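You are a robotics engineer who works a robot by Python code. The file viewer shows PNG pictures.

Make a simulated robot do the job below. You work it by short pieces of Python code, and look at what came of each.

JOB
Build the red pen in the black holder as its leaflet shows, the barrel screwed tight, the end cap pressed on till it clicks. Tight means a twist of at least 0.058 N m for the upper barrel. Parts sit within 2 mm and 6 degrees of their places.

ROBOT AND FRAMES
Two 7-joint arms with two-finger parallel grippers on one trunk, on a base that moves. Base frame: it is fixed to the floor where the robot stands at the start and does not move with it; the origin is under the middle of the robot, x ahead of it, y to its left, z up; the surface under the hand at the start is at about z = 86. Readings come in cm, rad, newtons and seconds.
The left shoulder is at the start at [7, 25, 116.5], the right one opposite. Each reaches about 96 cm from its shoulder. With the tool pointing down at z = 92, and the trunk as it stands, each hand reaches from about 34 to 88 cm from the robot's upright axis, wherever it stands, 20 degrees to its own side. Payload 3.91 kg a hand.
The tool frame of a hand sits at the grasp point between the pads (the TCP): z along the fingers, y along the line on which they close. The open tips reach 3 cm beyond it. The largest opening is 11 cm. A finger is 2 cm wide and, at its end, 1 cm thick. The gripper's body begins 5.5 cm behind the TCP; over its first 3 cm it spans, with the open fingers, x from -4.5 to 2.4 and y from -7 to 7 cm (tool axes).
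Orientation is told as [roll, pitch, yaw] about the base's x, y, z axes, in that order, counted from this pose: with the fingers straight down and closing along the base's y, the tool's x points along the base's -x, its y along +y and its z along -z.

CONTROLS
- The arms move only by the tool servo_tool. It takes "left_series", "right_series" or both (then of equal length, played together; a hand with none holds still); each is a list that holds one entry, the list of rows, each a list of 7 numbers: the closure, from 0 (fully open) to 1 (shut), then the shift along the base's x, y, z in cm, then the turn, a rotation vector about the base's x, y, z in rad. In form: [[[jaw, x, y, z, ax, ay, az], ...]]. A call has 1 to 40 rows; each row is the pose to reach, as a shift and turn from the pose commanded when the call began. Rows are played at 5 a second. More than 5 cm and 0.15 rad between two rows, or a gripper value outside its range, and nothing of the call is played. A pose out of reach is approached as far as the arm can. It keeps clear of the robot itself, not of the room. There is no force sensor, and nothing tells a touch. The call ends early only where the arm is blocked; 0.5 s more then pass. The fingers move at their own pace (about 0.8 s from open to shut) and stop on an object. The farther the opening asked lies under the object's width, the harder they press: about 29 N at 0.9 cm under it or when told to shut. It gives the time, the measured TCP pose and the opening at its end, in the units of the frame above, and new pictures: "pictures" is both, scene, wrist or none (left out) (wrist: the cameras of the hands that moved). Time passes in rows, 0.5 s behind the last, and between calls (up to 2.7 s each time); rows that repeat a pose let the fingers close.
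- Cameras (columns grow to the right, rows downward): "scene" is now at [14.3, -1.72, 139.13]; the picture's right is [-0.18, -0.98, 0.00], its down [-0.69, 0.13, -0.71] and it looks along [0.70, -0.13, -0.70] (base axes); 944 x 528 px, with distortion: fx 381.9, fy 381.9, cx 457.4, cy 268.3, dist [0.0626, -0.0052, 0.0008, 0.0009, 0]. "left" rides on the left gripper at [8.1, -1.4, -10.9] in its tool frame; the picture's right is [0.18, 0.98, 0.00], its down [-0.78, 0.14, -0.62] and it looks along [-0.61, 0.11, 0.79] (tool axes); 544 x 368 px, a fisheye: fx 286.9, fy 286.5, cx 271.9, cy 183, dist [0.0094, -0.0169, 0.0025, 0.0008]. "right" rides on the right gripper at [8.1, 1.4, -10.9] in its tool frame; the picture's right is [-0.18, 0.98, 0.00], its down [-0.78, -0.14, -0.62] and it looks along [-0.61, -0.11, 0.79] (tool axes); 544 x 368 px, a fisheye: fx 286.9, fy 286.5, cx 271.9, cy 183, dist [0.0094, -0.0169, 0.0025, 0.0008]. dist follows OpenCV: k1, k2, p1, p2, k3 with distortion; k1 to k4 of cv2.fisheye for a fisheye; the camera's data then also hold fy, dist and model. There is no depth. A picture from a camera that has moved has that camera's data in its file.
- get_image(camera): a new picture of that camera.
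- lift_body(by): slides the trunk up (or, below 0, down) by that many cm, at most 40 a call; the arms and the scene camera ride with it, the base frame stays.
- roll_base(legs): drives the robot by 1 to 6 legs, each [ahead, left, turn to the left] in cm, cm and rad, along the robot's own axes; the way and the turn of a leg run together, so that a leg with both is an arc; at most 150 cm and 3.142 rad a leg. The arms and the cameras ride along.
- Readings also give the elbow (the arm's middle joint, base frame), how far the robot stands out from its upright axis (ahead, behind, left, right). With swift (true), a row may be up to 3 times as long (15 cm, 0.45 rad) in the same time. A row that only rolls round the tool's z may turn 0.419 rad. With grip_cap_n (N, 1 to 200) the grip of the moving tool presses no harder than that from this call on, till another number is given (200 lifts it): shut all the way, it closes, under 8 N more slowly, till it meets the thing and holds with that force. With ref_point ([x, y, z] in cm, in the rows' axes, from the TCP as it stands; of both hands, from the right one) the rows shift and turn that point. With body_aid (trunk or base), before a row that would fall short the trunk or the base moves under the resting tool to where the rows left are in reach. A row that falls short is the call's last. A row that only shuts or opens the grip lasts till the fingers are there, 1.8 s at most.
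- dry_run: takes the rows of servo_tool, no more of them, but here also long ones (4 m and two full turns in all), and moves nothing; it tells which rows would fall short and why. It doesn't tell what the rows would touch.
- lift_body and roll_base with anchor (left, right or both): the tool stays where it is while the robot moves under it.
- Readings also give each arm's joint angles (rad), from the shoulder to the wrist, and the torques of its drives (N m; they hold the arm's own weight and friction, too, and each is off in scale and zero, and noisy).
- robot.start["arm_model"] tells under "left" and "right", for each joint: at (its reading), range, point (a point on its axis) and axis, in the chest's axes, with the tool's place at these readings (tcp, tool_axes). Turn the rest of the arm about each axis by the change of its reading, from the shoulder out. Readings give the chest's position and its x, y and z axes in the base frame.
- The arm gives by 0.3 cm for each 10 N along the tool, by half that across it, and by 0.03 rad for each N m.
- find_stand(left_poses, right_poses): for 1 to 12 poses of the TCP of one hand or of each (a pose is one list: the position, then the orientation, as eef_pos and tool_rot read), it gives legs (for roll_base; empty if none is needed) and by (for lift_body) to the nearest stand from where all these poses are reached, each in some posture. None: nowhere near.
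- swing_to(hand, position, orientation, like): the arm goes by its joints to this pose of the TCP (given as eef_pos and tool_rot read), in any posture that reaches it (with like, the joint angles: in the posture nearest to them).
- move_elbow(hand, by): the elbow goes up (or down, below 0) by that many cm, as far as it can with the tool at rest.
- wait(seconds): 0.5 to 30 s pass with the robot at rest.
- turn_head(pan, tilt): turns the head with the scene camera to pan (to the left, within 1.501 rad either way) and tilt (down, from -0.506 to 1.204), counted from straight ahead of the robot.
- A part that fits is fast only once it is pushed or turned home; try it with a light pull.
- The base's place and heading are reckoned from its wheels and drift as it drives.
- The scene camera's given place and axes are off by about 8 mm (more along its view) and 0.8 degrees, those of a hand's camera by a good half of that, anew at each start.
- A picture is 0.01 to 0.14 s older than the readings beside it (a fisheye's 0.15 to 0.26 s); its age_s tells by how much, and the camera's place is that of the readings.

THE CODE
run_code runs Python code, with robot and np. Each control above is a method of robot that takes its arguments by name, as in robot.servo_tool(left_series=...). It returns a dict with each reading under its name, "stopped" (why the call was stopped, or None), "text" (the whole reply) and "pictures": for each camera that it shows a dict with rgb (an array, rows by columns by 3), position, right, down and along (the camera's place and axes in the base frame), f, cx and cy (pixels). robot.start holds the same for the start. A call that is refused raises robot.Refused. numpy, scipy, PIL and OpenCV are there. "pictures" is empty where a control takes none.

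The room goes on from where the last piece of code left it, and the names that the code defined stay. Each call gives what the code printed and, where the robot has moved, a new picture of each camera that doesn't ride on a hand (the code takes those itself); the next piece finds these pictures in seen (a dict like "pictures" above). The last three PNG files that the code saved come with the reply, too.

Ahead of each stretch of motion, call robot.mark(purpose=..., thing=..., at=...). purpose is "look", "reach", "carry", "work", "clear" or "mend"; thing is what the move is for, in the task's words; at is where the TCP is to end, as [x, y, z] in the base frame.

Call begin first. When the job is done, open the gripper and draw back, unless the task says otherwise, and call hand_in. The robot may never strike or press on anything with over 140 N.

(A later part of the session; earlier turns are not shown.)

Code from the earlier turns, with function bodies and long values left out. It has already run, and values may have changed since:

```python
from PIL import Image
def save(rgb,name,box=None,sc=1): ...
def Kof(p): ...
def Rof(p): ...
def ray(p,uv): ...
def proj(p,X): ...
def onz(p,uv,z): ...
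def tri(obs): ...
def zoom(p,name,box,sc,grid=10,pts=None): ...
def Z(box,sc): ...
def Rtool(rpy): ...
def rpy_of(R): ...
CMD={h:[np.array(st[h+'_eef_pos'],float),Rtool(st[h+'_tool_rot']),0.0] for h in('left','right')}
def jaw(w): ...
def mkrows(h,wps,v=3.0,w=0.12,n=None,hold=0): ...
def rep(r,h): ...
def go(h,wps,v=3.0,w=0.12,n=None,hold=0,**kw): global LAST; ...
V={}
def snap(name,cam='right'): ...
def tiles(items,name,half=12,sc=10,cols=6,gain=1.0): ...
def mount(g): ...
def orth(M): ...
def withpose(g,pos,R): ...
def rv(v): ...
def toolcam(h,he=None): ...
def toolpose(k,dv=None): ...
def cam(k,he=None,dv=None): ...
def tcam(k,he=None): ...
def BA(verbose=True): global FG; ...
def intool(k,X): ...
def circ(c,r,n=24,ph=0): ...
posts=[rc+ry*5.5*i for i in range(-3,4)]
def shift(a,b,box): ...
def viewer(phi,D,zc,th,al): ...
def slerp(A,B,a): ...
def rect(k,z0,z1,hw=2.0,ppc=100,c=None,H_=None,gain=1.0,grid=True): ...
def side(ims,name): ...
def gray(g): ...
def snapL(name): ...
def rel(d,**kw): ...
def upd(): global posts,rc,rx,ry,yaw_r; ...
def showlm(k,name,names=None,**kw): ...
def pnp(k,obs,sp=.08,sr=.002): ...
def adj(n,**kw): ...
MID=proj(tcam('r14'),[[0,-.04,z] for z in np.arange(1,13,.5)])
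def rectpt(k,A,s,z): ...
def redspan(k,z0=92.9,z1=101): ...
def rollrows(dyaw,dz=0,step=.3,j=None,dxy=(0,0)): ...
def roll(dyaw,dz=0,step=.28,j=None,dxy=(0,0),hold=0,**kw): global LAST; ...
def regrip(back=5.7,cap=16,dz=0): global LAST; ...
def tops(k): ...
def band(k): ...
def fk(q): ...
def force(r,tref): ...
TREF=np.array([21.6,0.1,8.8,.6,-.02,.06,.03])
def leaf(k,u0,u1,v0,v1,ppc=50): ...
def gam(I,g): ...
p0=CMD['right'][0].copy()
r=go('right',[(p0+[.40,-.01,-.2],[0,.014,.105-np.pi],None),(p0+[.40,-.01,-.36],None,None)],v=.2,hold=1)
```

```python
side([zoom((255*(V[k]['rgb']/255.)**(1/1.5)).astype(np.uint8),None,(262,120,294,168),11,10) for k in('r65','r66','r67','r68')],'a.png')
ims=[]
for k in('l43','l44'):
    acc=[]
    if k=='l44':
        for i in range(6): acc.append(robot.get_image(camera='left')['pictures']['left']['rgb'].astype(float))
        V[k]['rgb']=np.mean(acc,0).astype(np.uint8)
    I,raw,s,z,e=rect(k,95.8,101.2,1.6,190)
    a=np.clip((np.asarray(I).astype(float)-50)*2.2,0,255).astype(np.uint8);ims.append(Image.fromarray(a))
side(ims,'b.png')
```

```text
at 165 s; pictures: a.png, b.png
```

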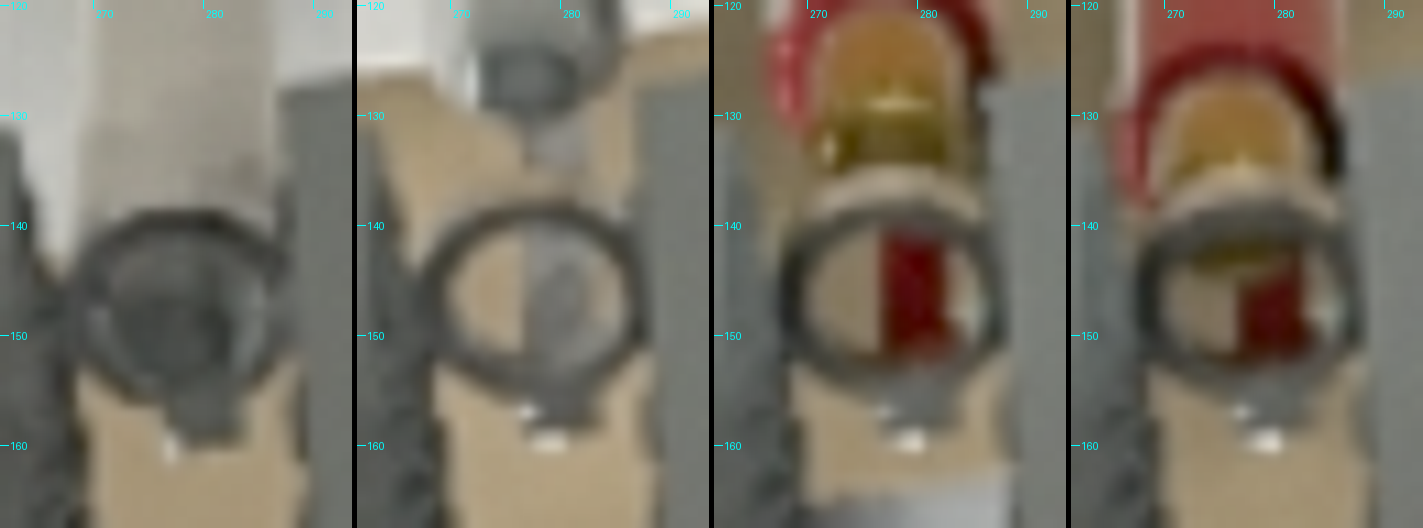

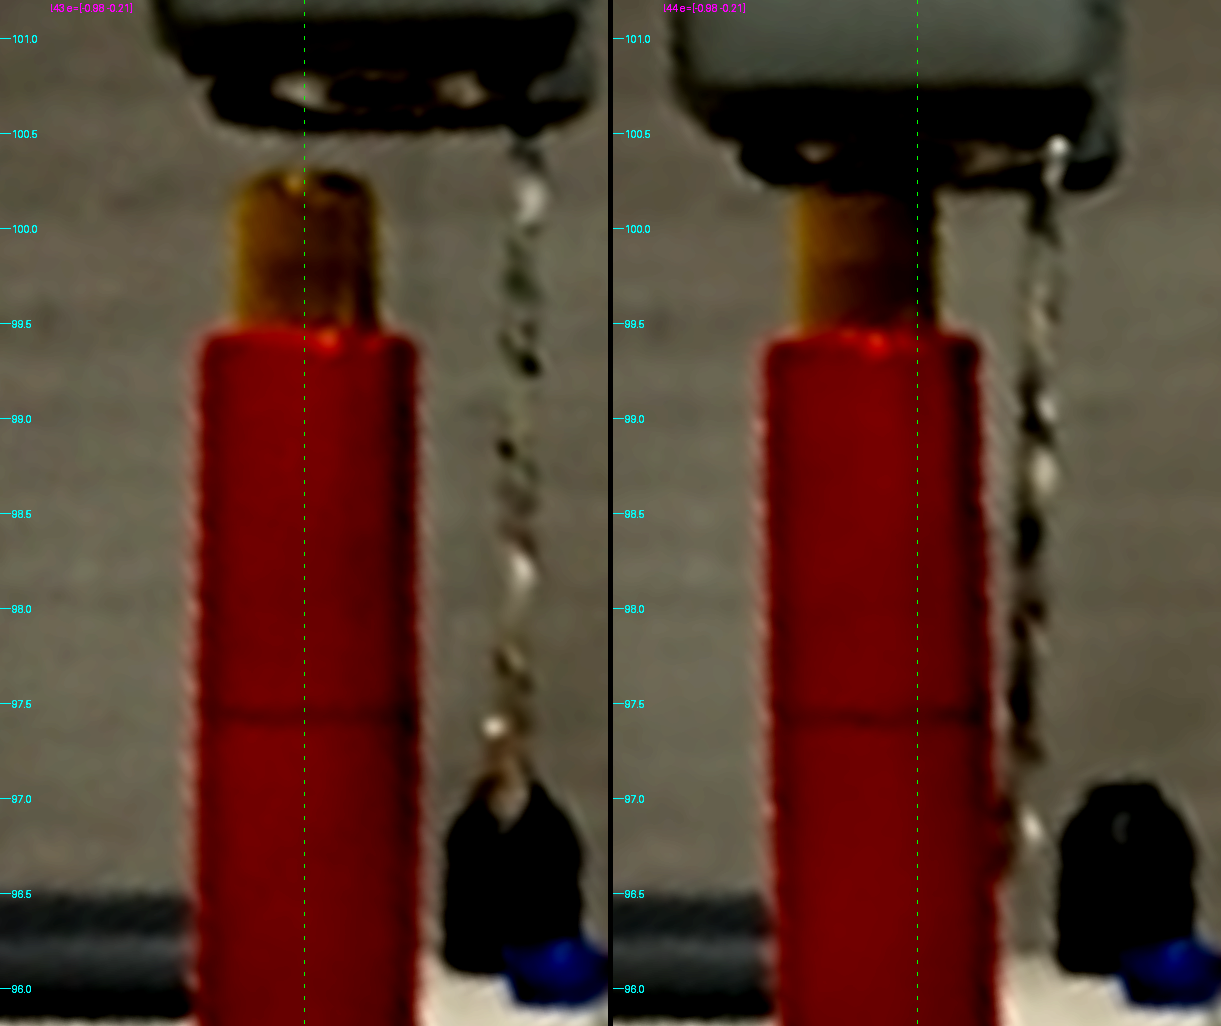

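```python
robot.mark(purpose='mend',thing='clip',at=[50.05,-12.4,103.4])
p0=CMD['right'][0].copy()
r=go('right',[(p0+[.02,.02,0],[0,-.032,.105-np.pi],None)],n=3,hold=1)
def snapLavg(name,n=4):
    g=snapL(name);acc=[g['rgb'].astype(float)]+[robot.get_image(camera='left')['pictures']['left']['rgb'].astype(float) for i in range(n-1)]
    g['rgb']=np.mean(acc,0).astype(np.uint8)
snapLavg('l45');snap('r69')
side([rect('l45',95,102.5,1.8,140,gain=1.4)[0],rect('r69',95,102.5,1.6,140,gain=1.4)[0]],'b.png')
side([rect('l45',99,101.5,1.6,300,gain=1.6)[0]],'a.png')
```

```text
right pos [50.06, -12.41, 103.4] rot [-0.003, -0.033, -3.039] w 1.05 | cmd [ 50.17 -12.59 103.34] [ 0.    -0.032 -3.037] stopped None t 165.6
   q [1.545, 0.646, -1.391, 1.99, -1.494, 1.737, 1.246] tau [21.66, 0.35, 8.87, 0.26, 0.01, -0.05, 0.0] elbow [40.08, -47.75, 116.88] chest [0.44, -0.06, 117.28]
l45 left shift [ 0.01  -0.016  0.076 -0.    -0.    -0.   ] 4
at 166 s; pictures: scene, b.png, a.png
```

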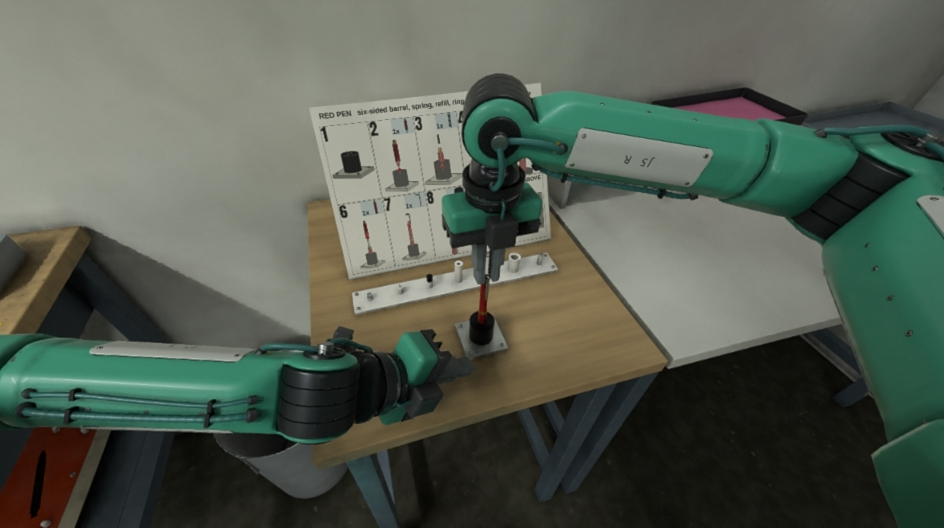

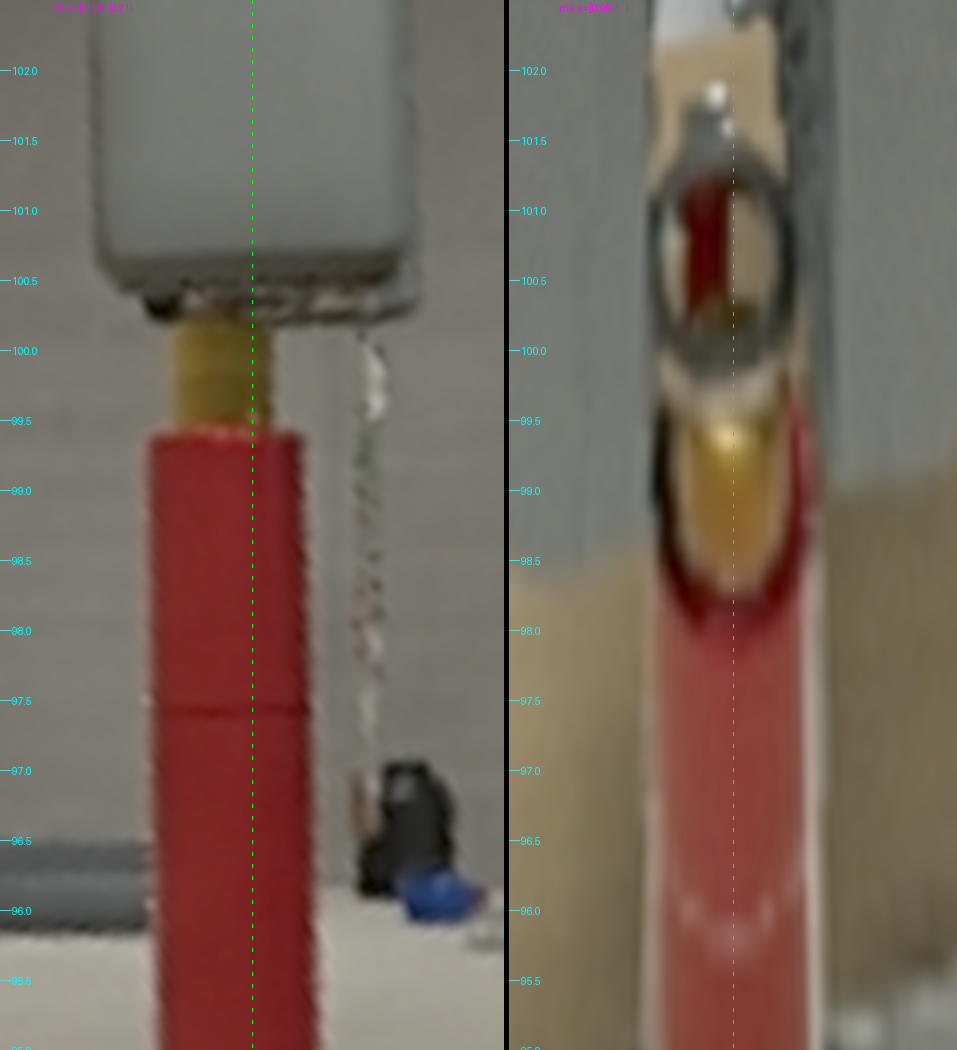

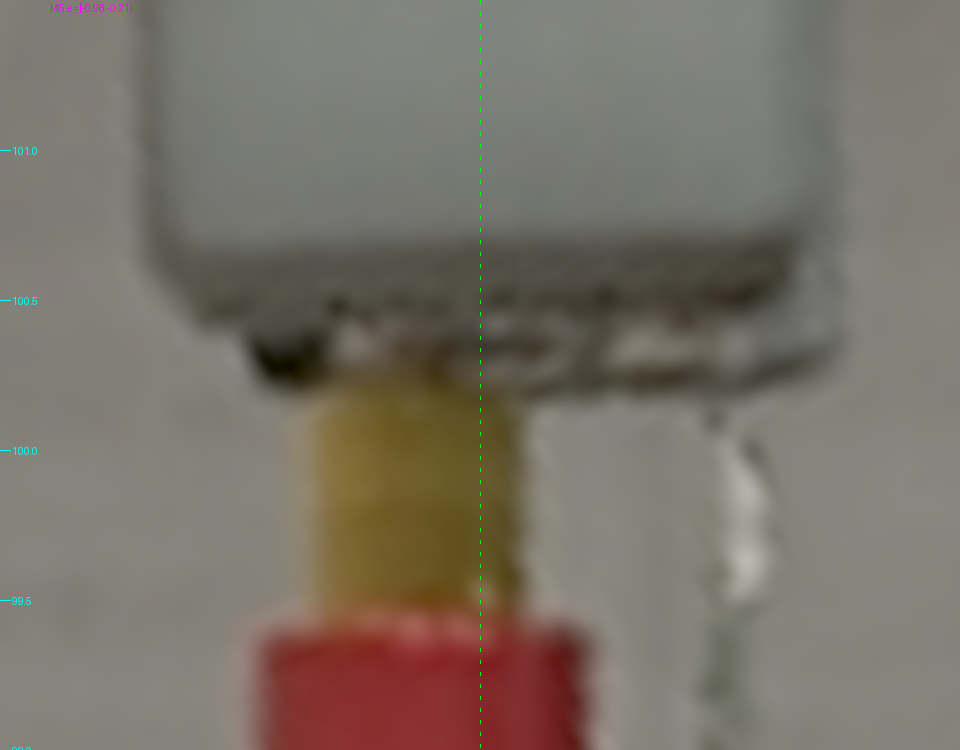

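```python
robot.mark(purpose='carry',thing='clip',at=[50.3,-12.3,102.8])
p0=CMD['right'][0].copy()
r=go('right',[(p0+[.30,.05,-.06],[0,-.052,.105-np.pi],None)],n=4,hold=1)
snapLavg('l46');snap('r70')
side([rect('l46',95,102.5,1.8,140,gain=1.4)[0],rect('r70',95,102.5,1.6,140,gain=1.4)[0]],'b.png')
side([rect('l46',99,101.5,1.6,280,gain=1.6)[0],zoom((255*(V['r70']['rgb']/255.)**(1/1.5)).astype(np.uint8),None,(262,120,294,168),14,10)],'a.png')
```

```text
right pos [50.34, -12.43, 103.39] rot [-0.002, -0.054, -3.039] w 1.05 | cmd [ 50.47 -12.54 103.28] [ 0.    -0.052 -3.037] stopped None t 166.7
   q [1.543, 0.637, -1.393, 1.965, -1.48, 1.745, 1.234] tau [22.2, -0.65, 8.91, 0.2, 0.01, 0.09, 0.02] elbow [40.08, -47.18, 116.87] chest [0.43, -0.07, 117.28]
l46 left shift [ 0.008 -0.01   0.083 -0.    -0.    -0.   ] 4
at 167 s; pictures: scene, b.png, a.png
```

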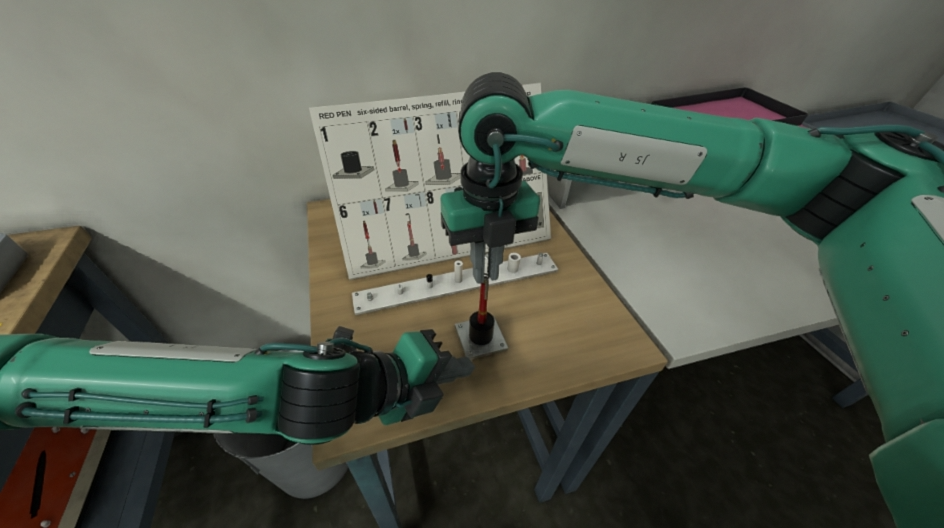

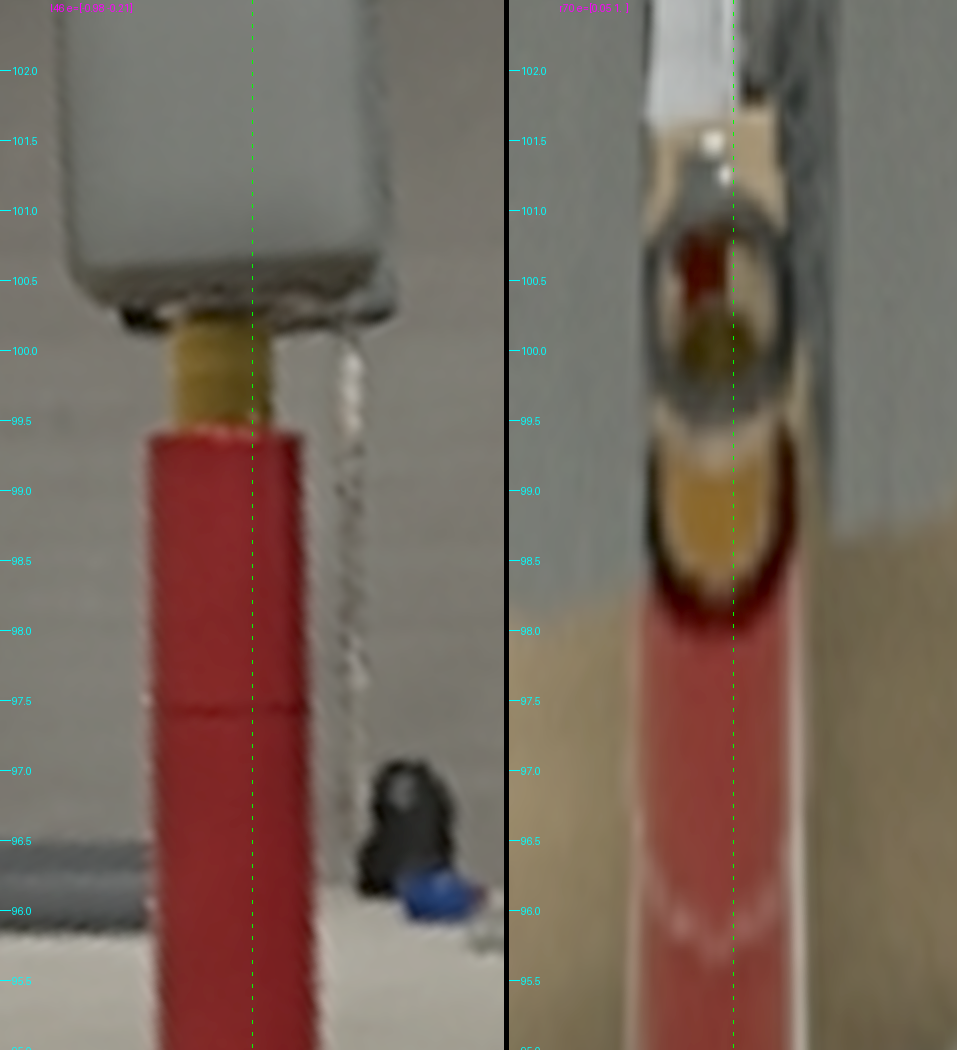

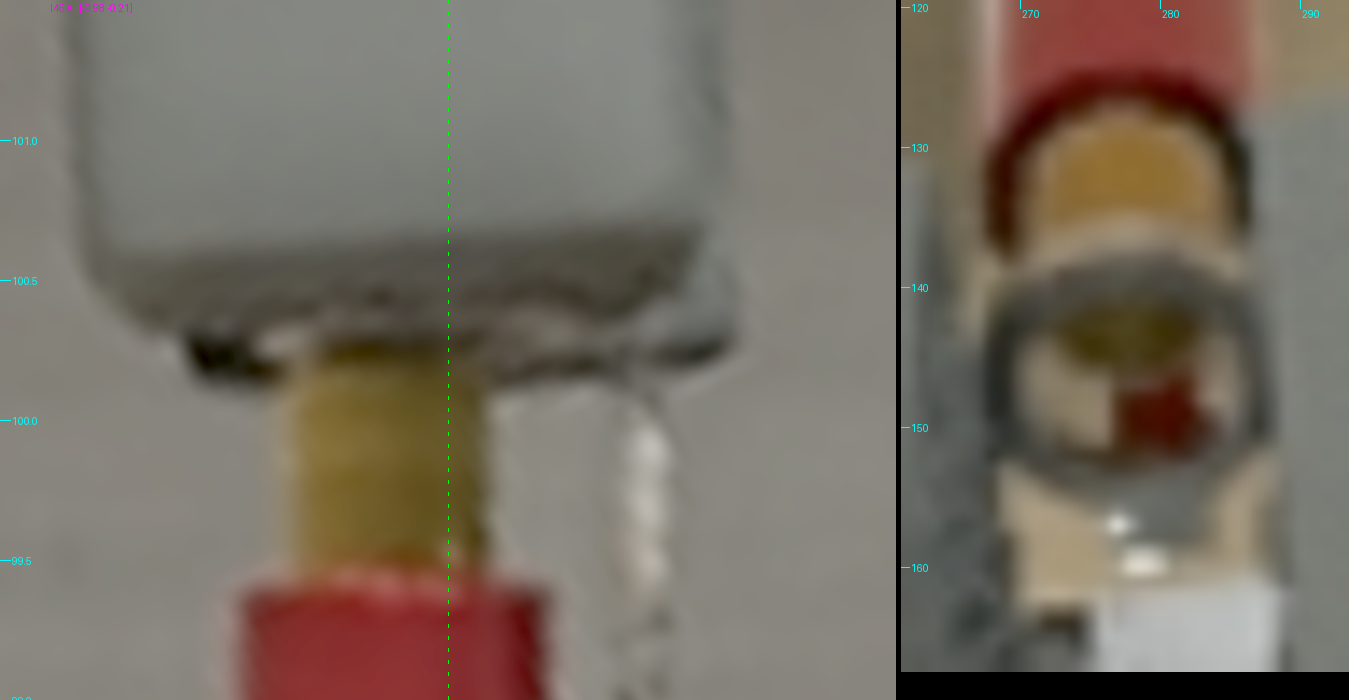

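```python
p0=CMD['right'][0].copy()
r=go('right',[(p0+[.12,-.01,-.03],None,None),(p0+[.12,-.01,-.5],None,None)],v=.14,hold=1)
print(force(r,TREF))
snapLavg('l47');snap('r71')
side([rect('l47',95,102.5,1.8,140,gain=1.4)[0],zoom((255*(V['r71']['rgb']/255.)**(1/1.5)).astype(np.uint8),None,(262,115,294,170),16,10)],'b.png')
```

```text
right pos [50.54, -12.41, 102.83] rot [-0.002, -0.054, -3.039] w 1.05 | cmd [ 50.59 -12.55 102.78] [ 0.    -0.052 -3.037] stopped None t 168.4
   q [1.536, 0.639, -1.396, 1.967, -1.489, 1.74, 1.232] tau [22.15, 0.27, 8.75, 0.43, 0.01, 0.06, 0.03] elbow [40.32, -47.11, 116.5] chest [0.43, -0.06, 117.28]
[ 0.049  0.046 -0.45 ]
l47 left shift [ 0.011 -0.018  0.076 -0.    -0.    -0.   ] 4
at 168 s; pictures: scene, b.png
```

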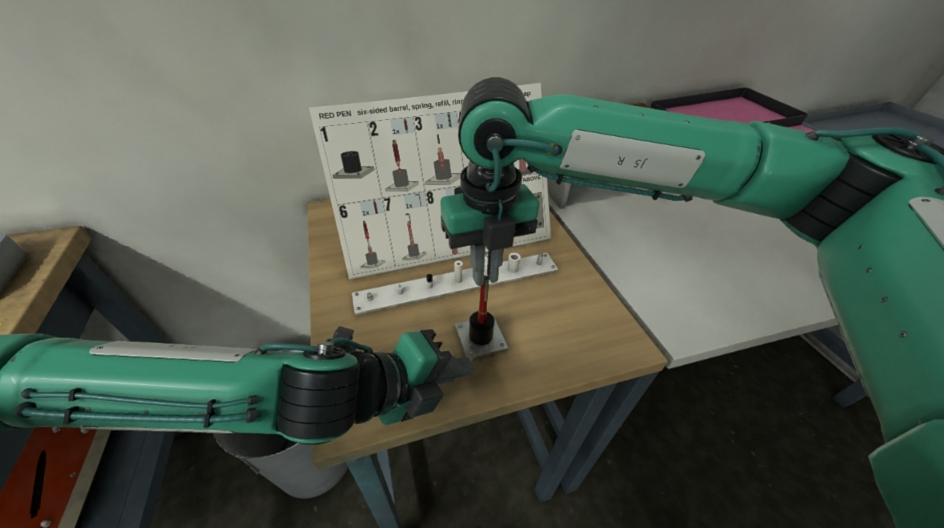

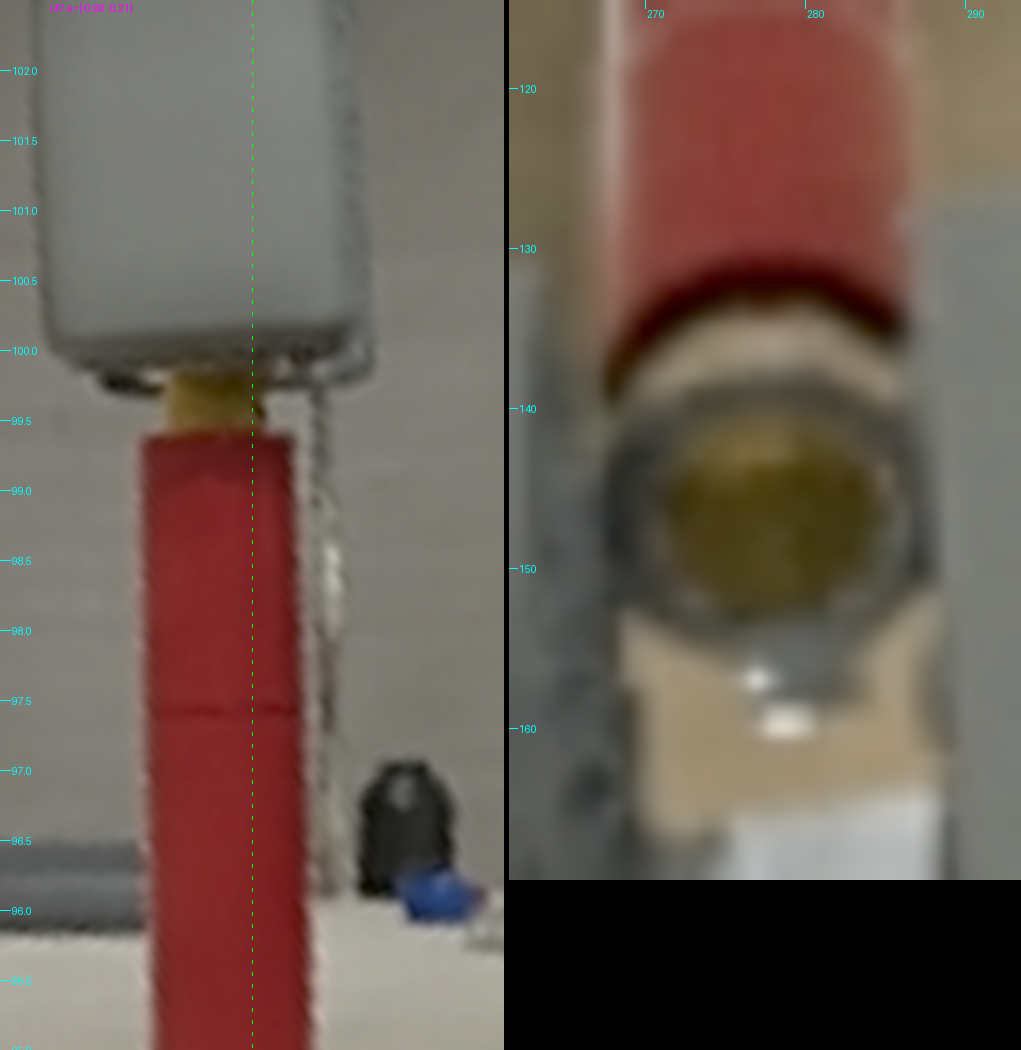

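```python
robot.mark(purpose='work',thing='clip',at=[50.1,-12.4,102.6])
p0,R0c,_=CMD['right'];o=np.array([-.02,0,2.9]);c0=p0+R0c@o;c1=c0+[-.25,-.01,-.17]
wps=[]
for a in np.linspace(0,1,9)[1:]:
    R=Rtool([0,-.052+.018*min(1,2*a),.105-np.pi+a*np.pi/2]);c=c0+(c1-c0)*min(1,1.5*a);wps.append((c-R@o,R,None))
r=go('right',wps,v=1,w=.135,hold=1)
print(force(r,TREF))
snapLavg('l48');snap('r72');snap('s1','scene')
side([rect('l48',90,102.5,1.8,85,gain=1.4)[0],zoom((255*(V['r72']['rgb']/255.)**(1/1.5)).astype(np.uint8),None,(255,70,300,170),10,10),zoom(V['s1'],None,(465,255,505,345),11,10)],'b.png')
```

```text
right pos [50.06, -12.22, 102.77] rot [-0.002, -0.036, -1.469] w 1.05 | cmd [ 50.16 -12.46 102.61] [ 0.    -0.034 -1.466] stopped None t 172.2
   q [1.527, 0.632, -1.398, 2.004, -1.553, 1.752, -0.302] tau [21.64, -0.5, 8.92, 0.42, 0.05, 0.12, 0.02] elbow [40.32, -46.83, 116.15] chest [0.42, -0.15, 117.39]
[ 0.329  0.123 -0.393]
l48 left shift [ 0.014 -0.016  0.078 -0.    -0.    -0.   ] 4
at 172 s; pictures: scene, b.png
```

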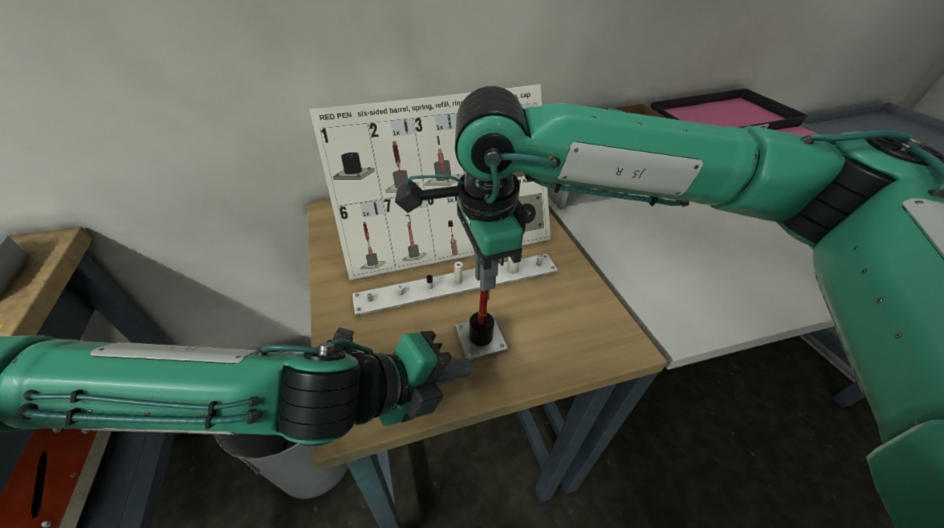

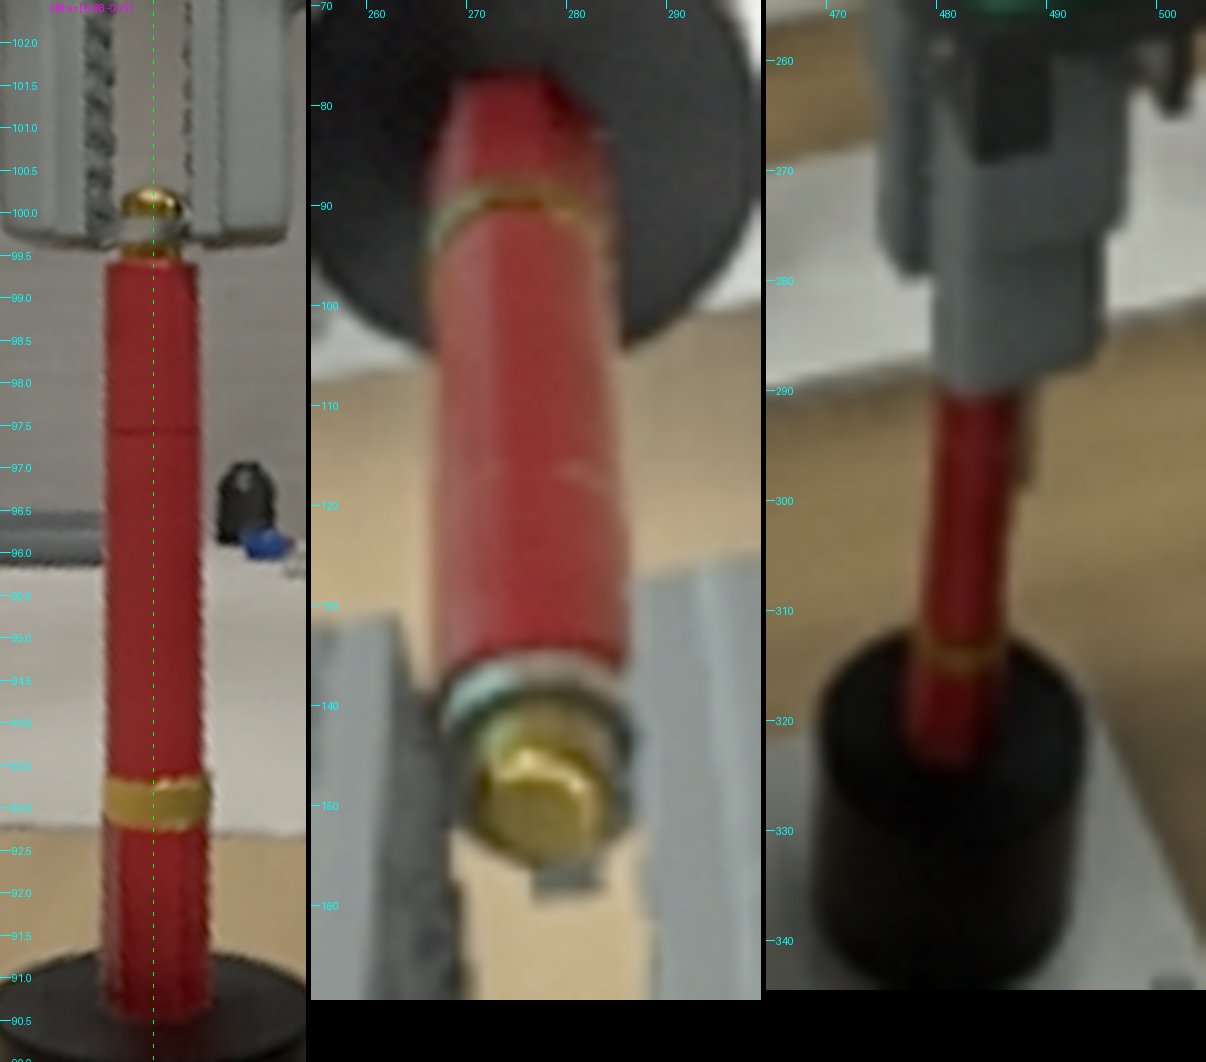

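```python
r=rel([0,0,-.12],n=1)
robot.mark(purpose='clear',thing='clip',at=[50.1,-12.3,104.6])
p0=CMD['right'][0].copy()
r=go('right',[(p0,None,jaw(2.2))],n=1,hold=1)
r=go('right',[(p0+[0,0,2.2],[0,0,-1.466],None)],v=1.5)
snapLavg('l49');snap('r73');snap('s2','scene')
side([rect('l49',95,101.5,1.5,150,gain=1.4)[0],zoom((255*(V['r73']['rgb']/255.)**(1/1.5)).astype(np.uint8),None,(255,60,300,150),10,10),zoom(V['s2'],None,(465,255,505,345),11,10)],'b.png')
side([rect(k,86,91,1.2,110,H_=posts[4],gain=1.6)[0] for k in('r14','r23','r41','r63','r8')],'a.png')
```

```text
right pos [50.13, -12.27, 102.74] rot [-0.003, -0.032, -1.469] w 1.05 | cmd [ 50.16 -12.46 102.49] [ 0.    -0.034 -1.466] stopped None t 172.5
   q [1.525, 0.632, -1.398, 2.004, -1.553, 1.751, -0.302] tau [21.76, 0.05, 8.56, 0.45, -0.14, 0.02, 0.08] elbow [40.3, -47.17, 116.03] chest [0.43, -0.15, 117.39]
right pos [50.09, -12.26, 102.71] rot [-0.003, -0.033, -1.461] w 2.23 | cmd [ 50.16 -12.46 102.49] [ 0.    -0.034 -1.466] stopped None t 173.3
   q [1.525, 0.632, -1.398, 2.004, -1.553, 1.751, -0.311] tau [22.35, -0.34, 8.77, 0.56, -0.03, 0.05, 0.04] elbow [40.3, -47.17, 116.03] chest [0.43, -0.15, 117.39]
right pos [50.19, -12.24, 104.91] rot [-0.006, -0.006, -1.462] w 2.23 | cmd [ 50.16 -12.46 104.69] [ 0.     0.    -1.466] stopped None t 174.3
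   q [1.546, 0.639, -1.363, 2.0, -1.508, 1.761, -0.316] tau [22.22, 0.55, 8.99, 0.58, 0.03, 0.08, 0.07] elbow [40.23, -47.37, 117.12] chest [0.43, -0.15, 117.39]
l49 left shift [-0.005 -0.012  0.092 -0.    -0.    -0.   ] 4
at 174 s; pictures: scene, b.png, a.png
```

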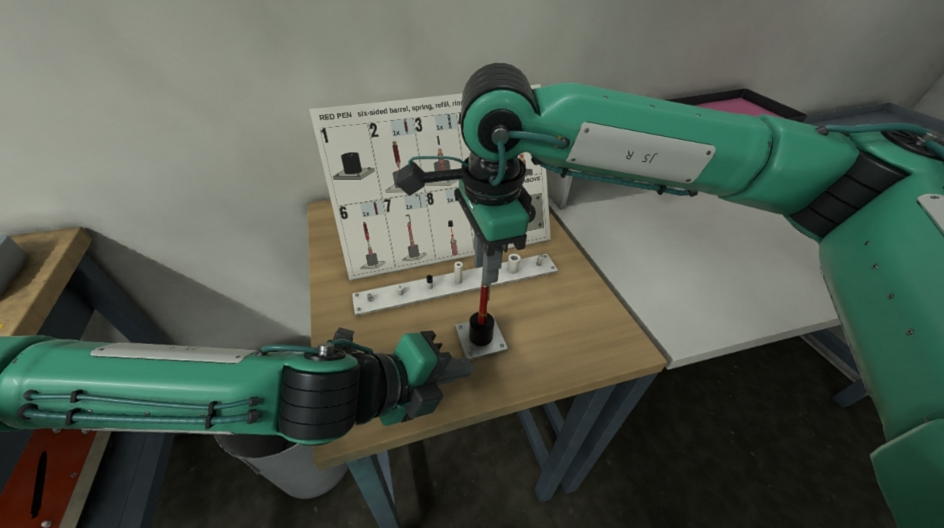

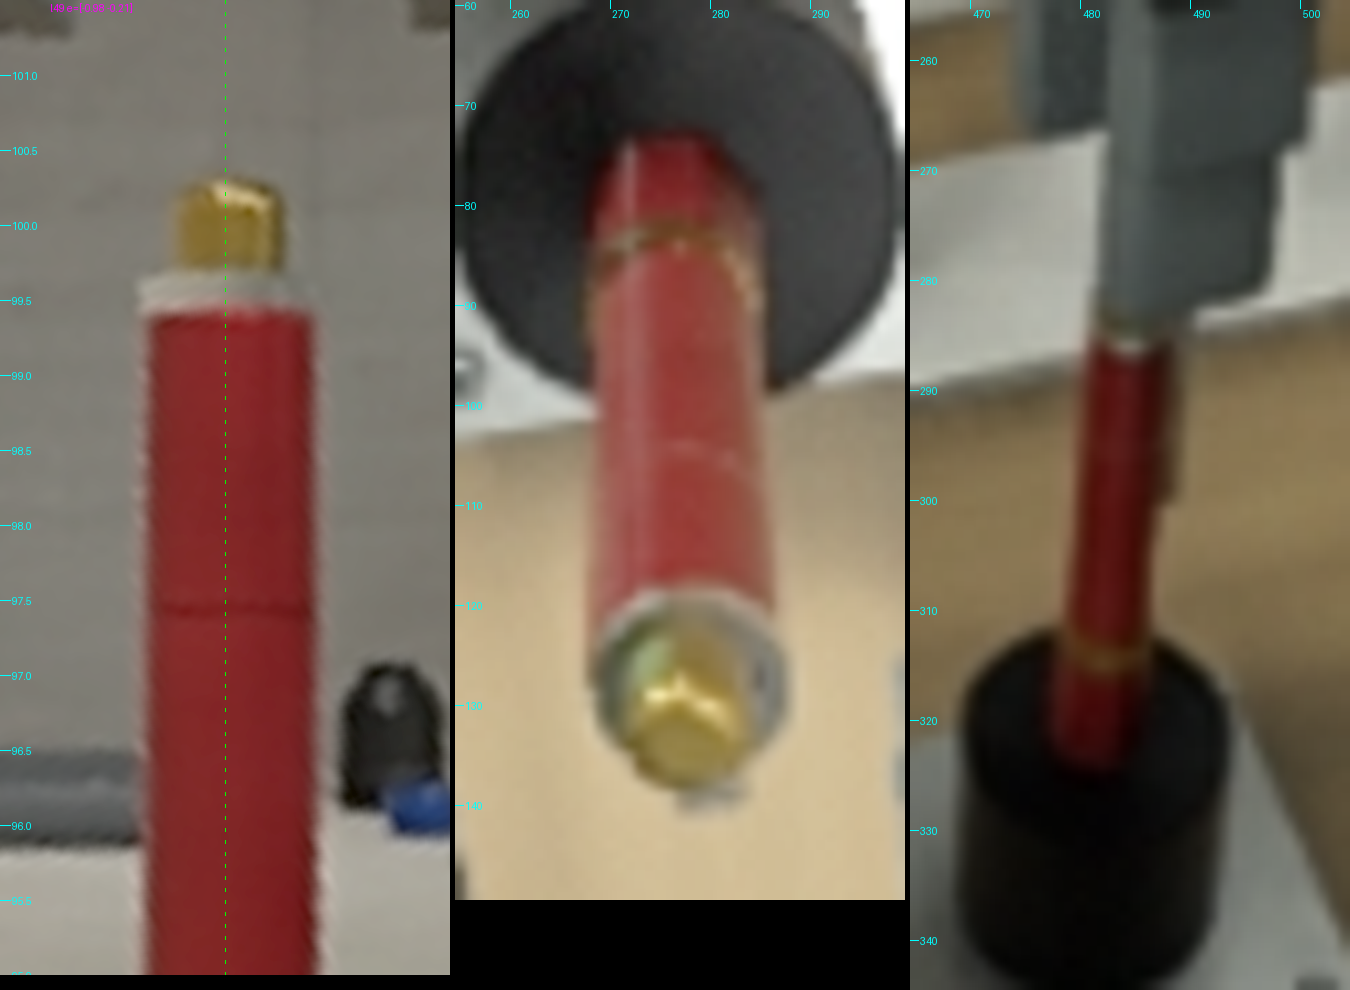

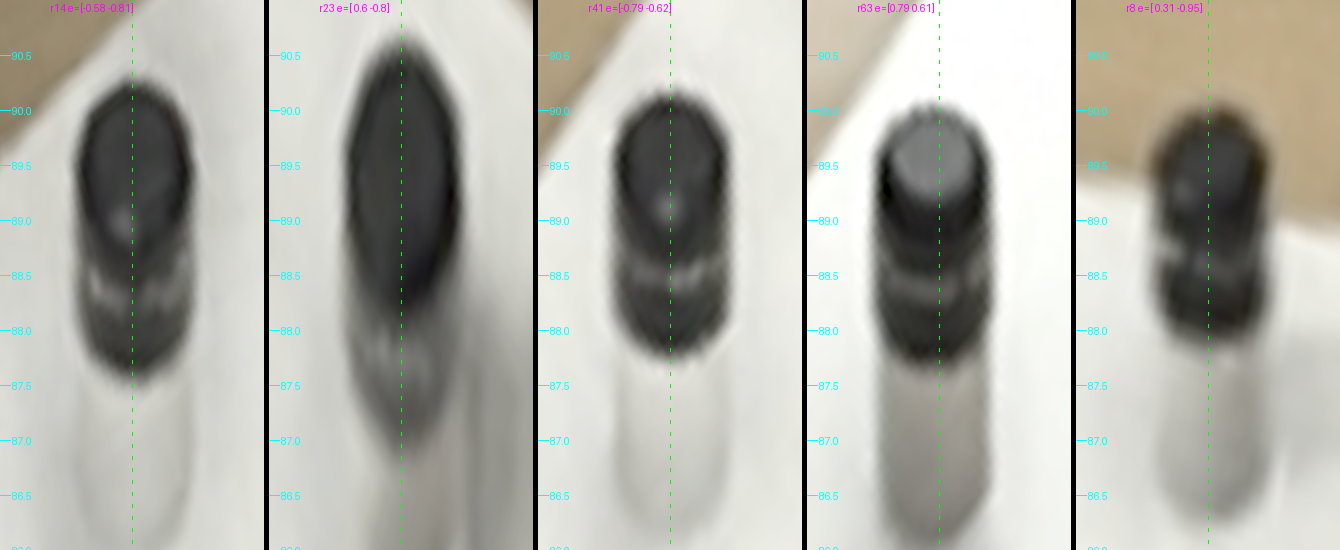

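```python
CP=np.array([62.375,-5.47,89.0])
tg=np.array([CP[0],CP[1],91.83])+np.array([.08,-.22,-.08])
robot.mark(purpose='reach',thing='end cap',at=list(map(float,tg)))
wps=[([56,-9,104],[0,0,-.55],None),(tg+[-.6,-.4,5],[0,0,.105],None),(tg+[0,0,3.2],None,None),(tg+[0,0,1.1],None,None)]
rows,_=mkrows('right',wps,3,.125);d=robot.dry_run(right_series=[rows])['text'];print(d);assert 'every' in d
r=go('right',wps,v=3,w=.125,hold=2)
snap('r74')
pr=showlm('r74','a.png',['rNL','rFL','cNL','cFL','leafBL','ringpin','cuptop','tubetop','rNR','cNR'],half=20,sc=6,gain=1.2);print(pr)
zoom(V['r74'],'b.png',(235,90,325,175),10,10,MID)
```

```text
every row is in reach
right pos [62.39, -5.46, 92.99] rot [-0.002, -0.003, 0.104] w 2.23 | cmd [62.46 -5.69 92.85] [0.    0.    0.105] stopped None t 178.7
   q [1.414, 0.382, -1.484, 1.524, -1.726, 1.592, -2.112] tau [26.66, 0.25, 9.04, 2.04, 0.01, 0.04, 0.06] elbow [44.31, -38.08, 111.71] chest [0.46, -0.11, 117.39]
{'rNL': array([470.695,  76.429]), 'rFL': array([464.565, 121.192]), 'cNL': array([479.334,  65.038]), 'cFL': array([470.181, 128.811]), 'leafBL': array([462.635, 168.788]), 'ringpin': array([ 22.661, 188.01 ]), 'cuptop': array([ 54.794, 184.014]), 'tubetop': array([174.691, 172.16 ]), 'rNR': array([ 16.721, 160.255]), 'cNR': array([ 10.356, 154.217])}
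at 179 s; pictures: scene, a.png, b.png
```

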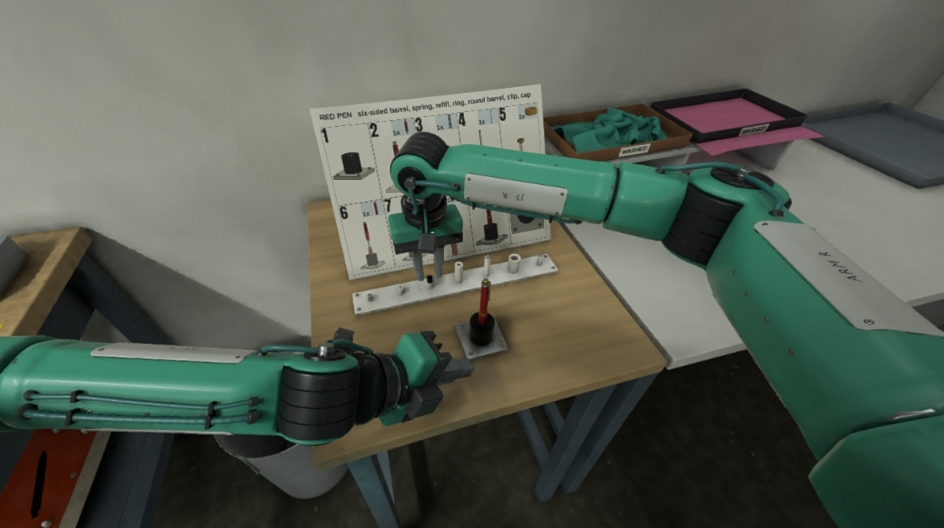

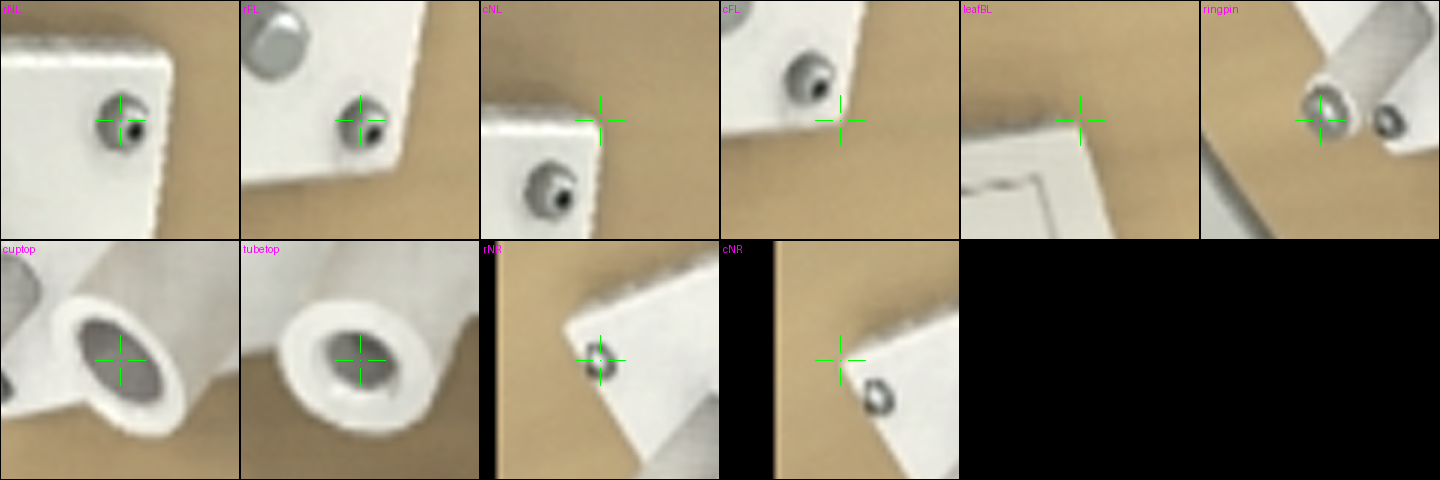

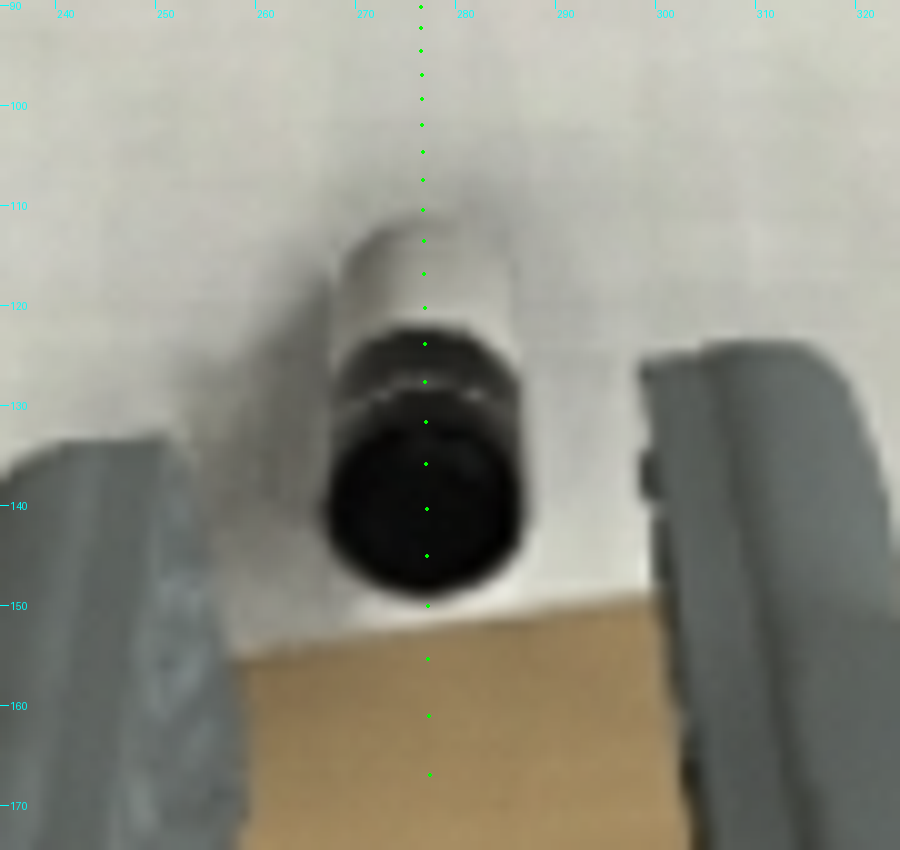

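```python
p0=CMD['right'][0]+[0,-.01,-1.15]
r=go('right',[(p0,None,jaw(1.7))],v=.6,hold=1)
snap('r75')
r=go('right',[(p0,None,1.0)],n=1,hold=2,grip_cap_n=22)
snap('r76')
assert .9<r['right_gripper_width']<1.2
robot.mark(purpose='carry',thing='end cap',at=[50.05,-12.35,103.1])
r=go('right',[(p0+[0,0,1.6],None,None)],v=.6)
snap('r77')
side([zoom((255*(V[k]['rgb']/255.)**(1/1.6)).astype(np.uint8),None,(255,110,300,175),10,10,MID) for k in('r75','r76','r77')],'a.png')
assert .9<r['right_gripper_width']<1.2
r=go('right',[([61,-6.5,99.5],None,None),([56,-9.5,105],None,None),([50.12,-12.56,105.6],None,None),([50.12,-12.56,104.05],None,None)],v=3,hold=2)
snapLavg('l50');snap('r78')
side([rect('l50',97,102.5,1.6,170,gain=1.4)[0],rect('r78',97,102.5,1.6,170,gain=1.6)[0]],'b.png')
```

```text
right pos [62.36, -5.33, 91.81] rot [0.003, 0.0, 0.103] w 1.97 | cmd [62.46 -5.7  91.7 ] [0.    0.    0.105] stopped None t 180.3
   q [1.398, 0.384, -1.491, 1.518, -1.735, 1.573, -2.117] tau [25.91, -0.03, 9.34, 2.15, 0.06, -0.05, -0.03] elbow [44.3, -38.0, 111.03] chest [0.47, -0.11, 117.39]
right pos [62.34, -5.35, 91.8] rot [-0.006, -0.003, 0.103] w 1.04 | cmd [62.46 -5.7  91.7 ] [0.    0.    0.105] stopped None t 181.5
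   q [1.4, 0.382, -1.494, 1.522, -1.74, 1.576, -2.112] tau [26.19, -0.91, 9.45, 2.31, 0.17, -0.07, -0.02] elbow [44.2, -38.31, 111.18] chest [0.47, -0.13, 117.39]
right pos [62.45, -5.33, 93.43] rot [-0.004, -0.005, 0.103] w 1.04 | cmd [62.46 -5.7  93.3 ] [0.    0.    0.105] stopped None t 182.8
   q [1.421, 0.382, -1.482, 1.527, -1.721, 1.597, -2.11] tau [25.8, -0.09, 9.1, 1.8, 0.02, 0.11, 0.04] elbow [44.35, -38.02, 112.12] chest [0.47, -0.1, 117.39]
right pos [50.08, -12.32, 104.26] rot [0.001, 0.004, 0.105] w 1.04 | cmd [ 50.12 -12.56 104.05] [0.    0.    0.105] stopped None t 185.5
   q [1.525, 0.642, -1.354, 2.005, -1.525, 1.759, -1.883] tau [22.17, 0.47, 8.47, 0.55, -0.02, 0.08, -0.02] elbow [40.27, -47.45, 116.68] chest [0.43, -0.15, 117.39]
l50 left shift [ 0.02   0.023  0.084 -0.     0.     0.   ] 4
at 186 s; pictures: scene, a.png, b.png
```

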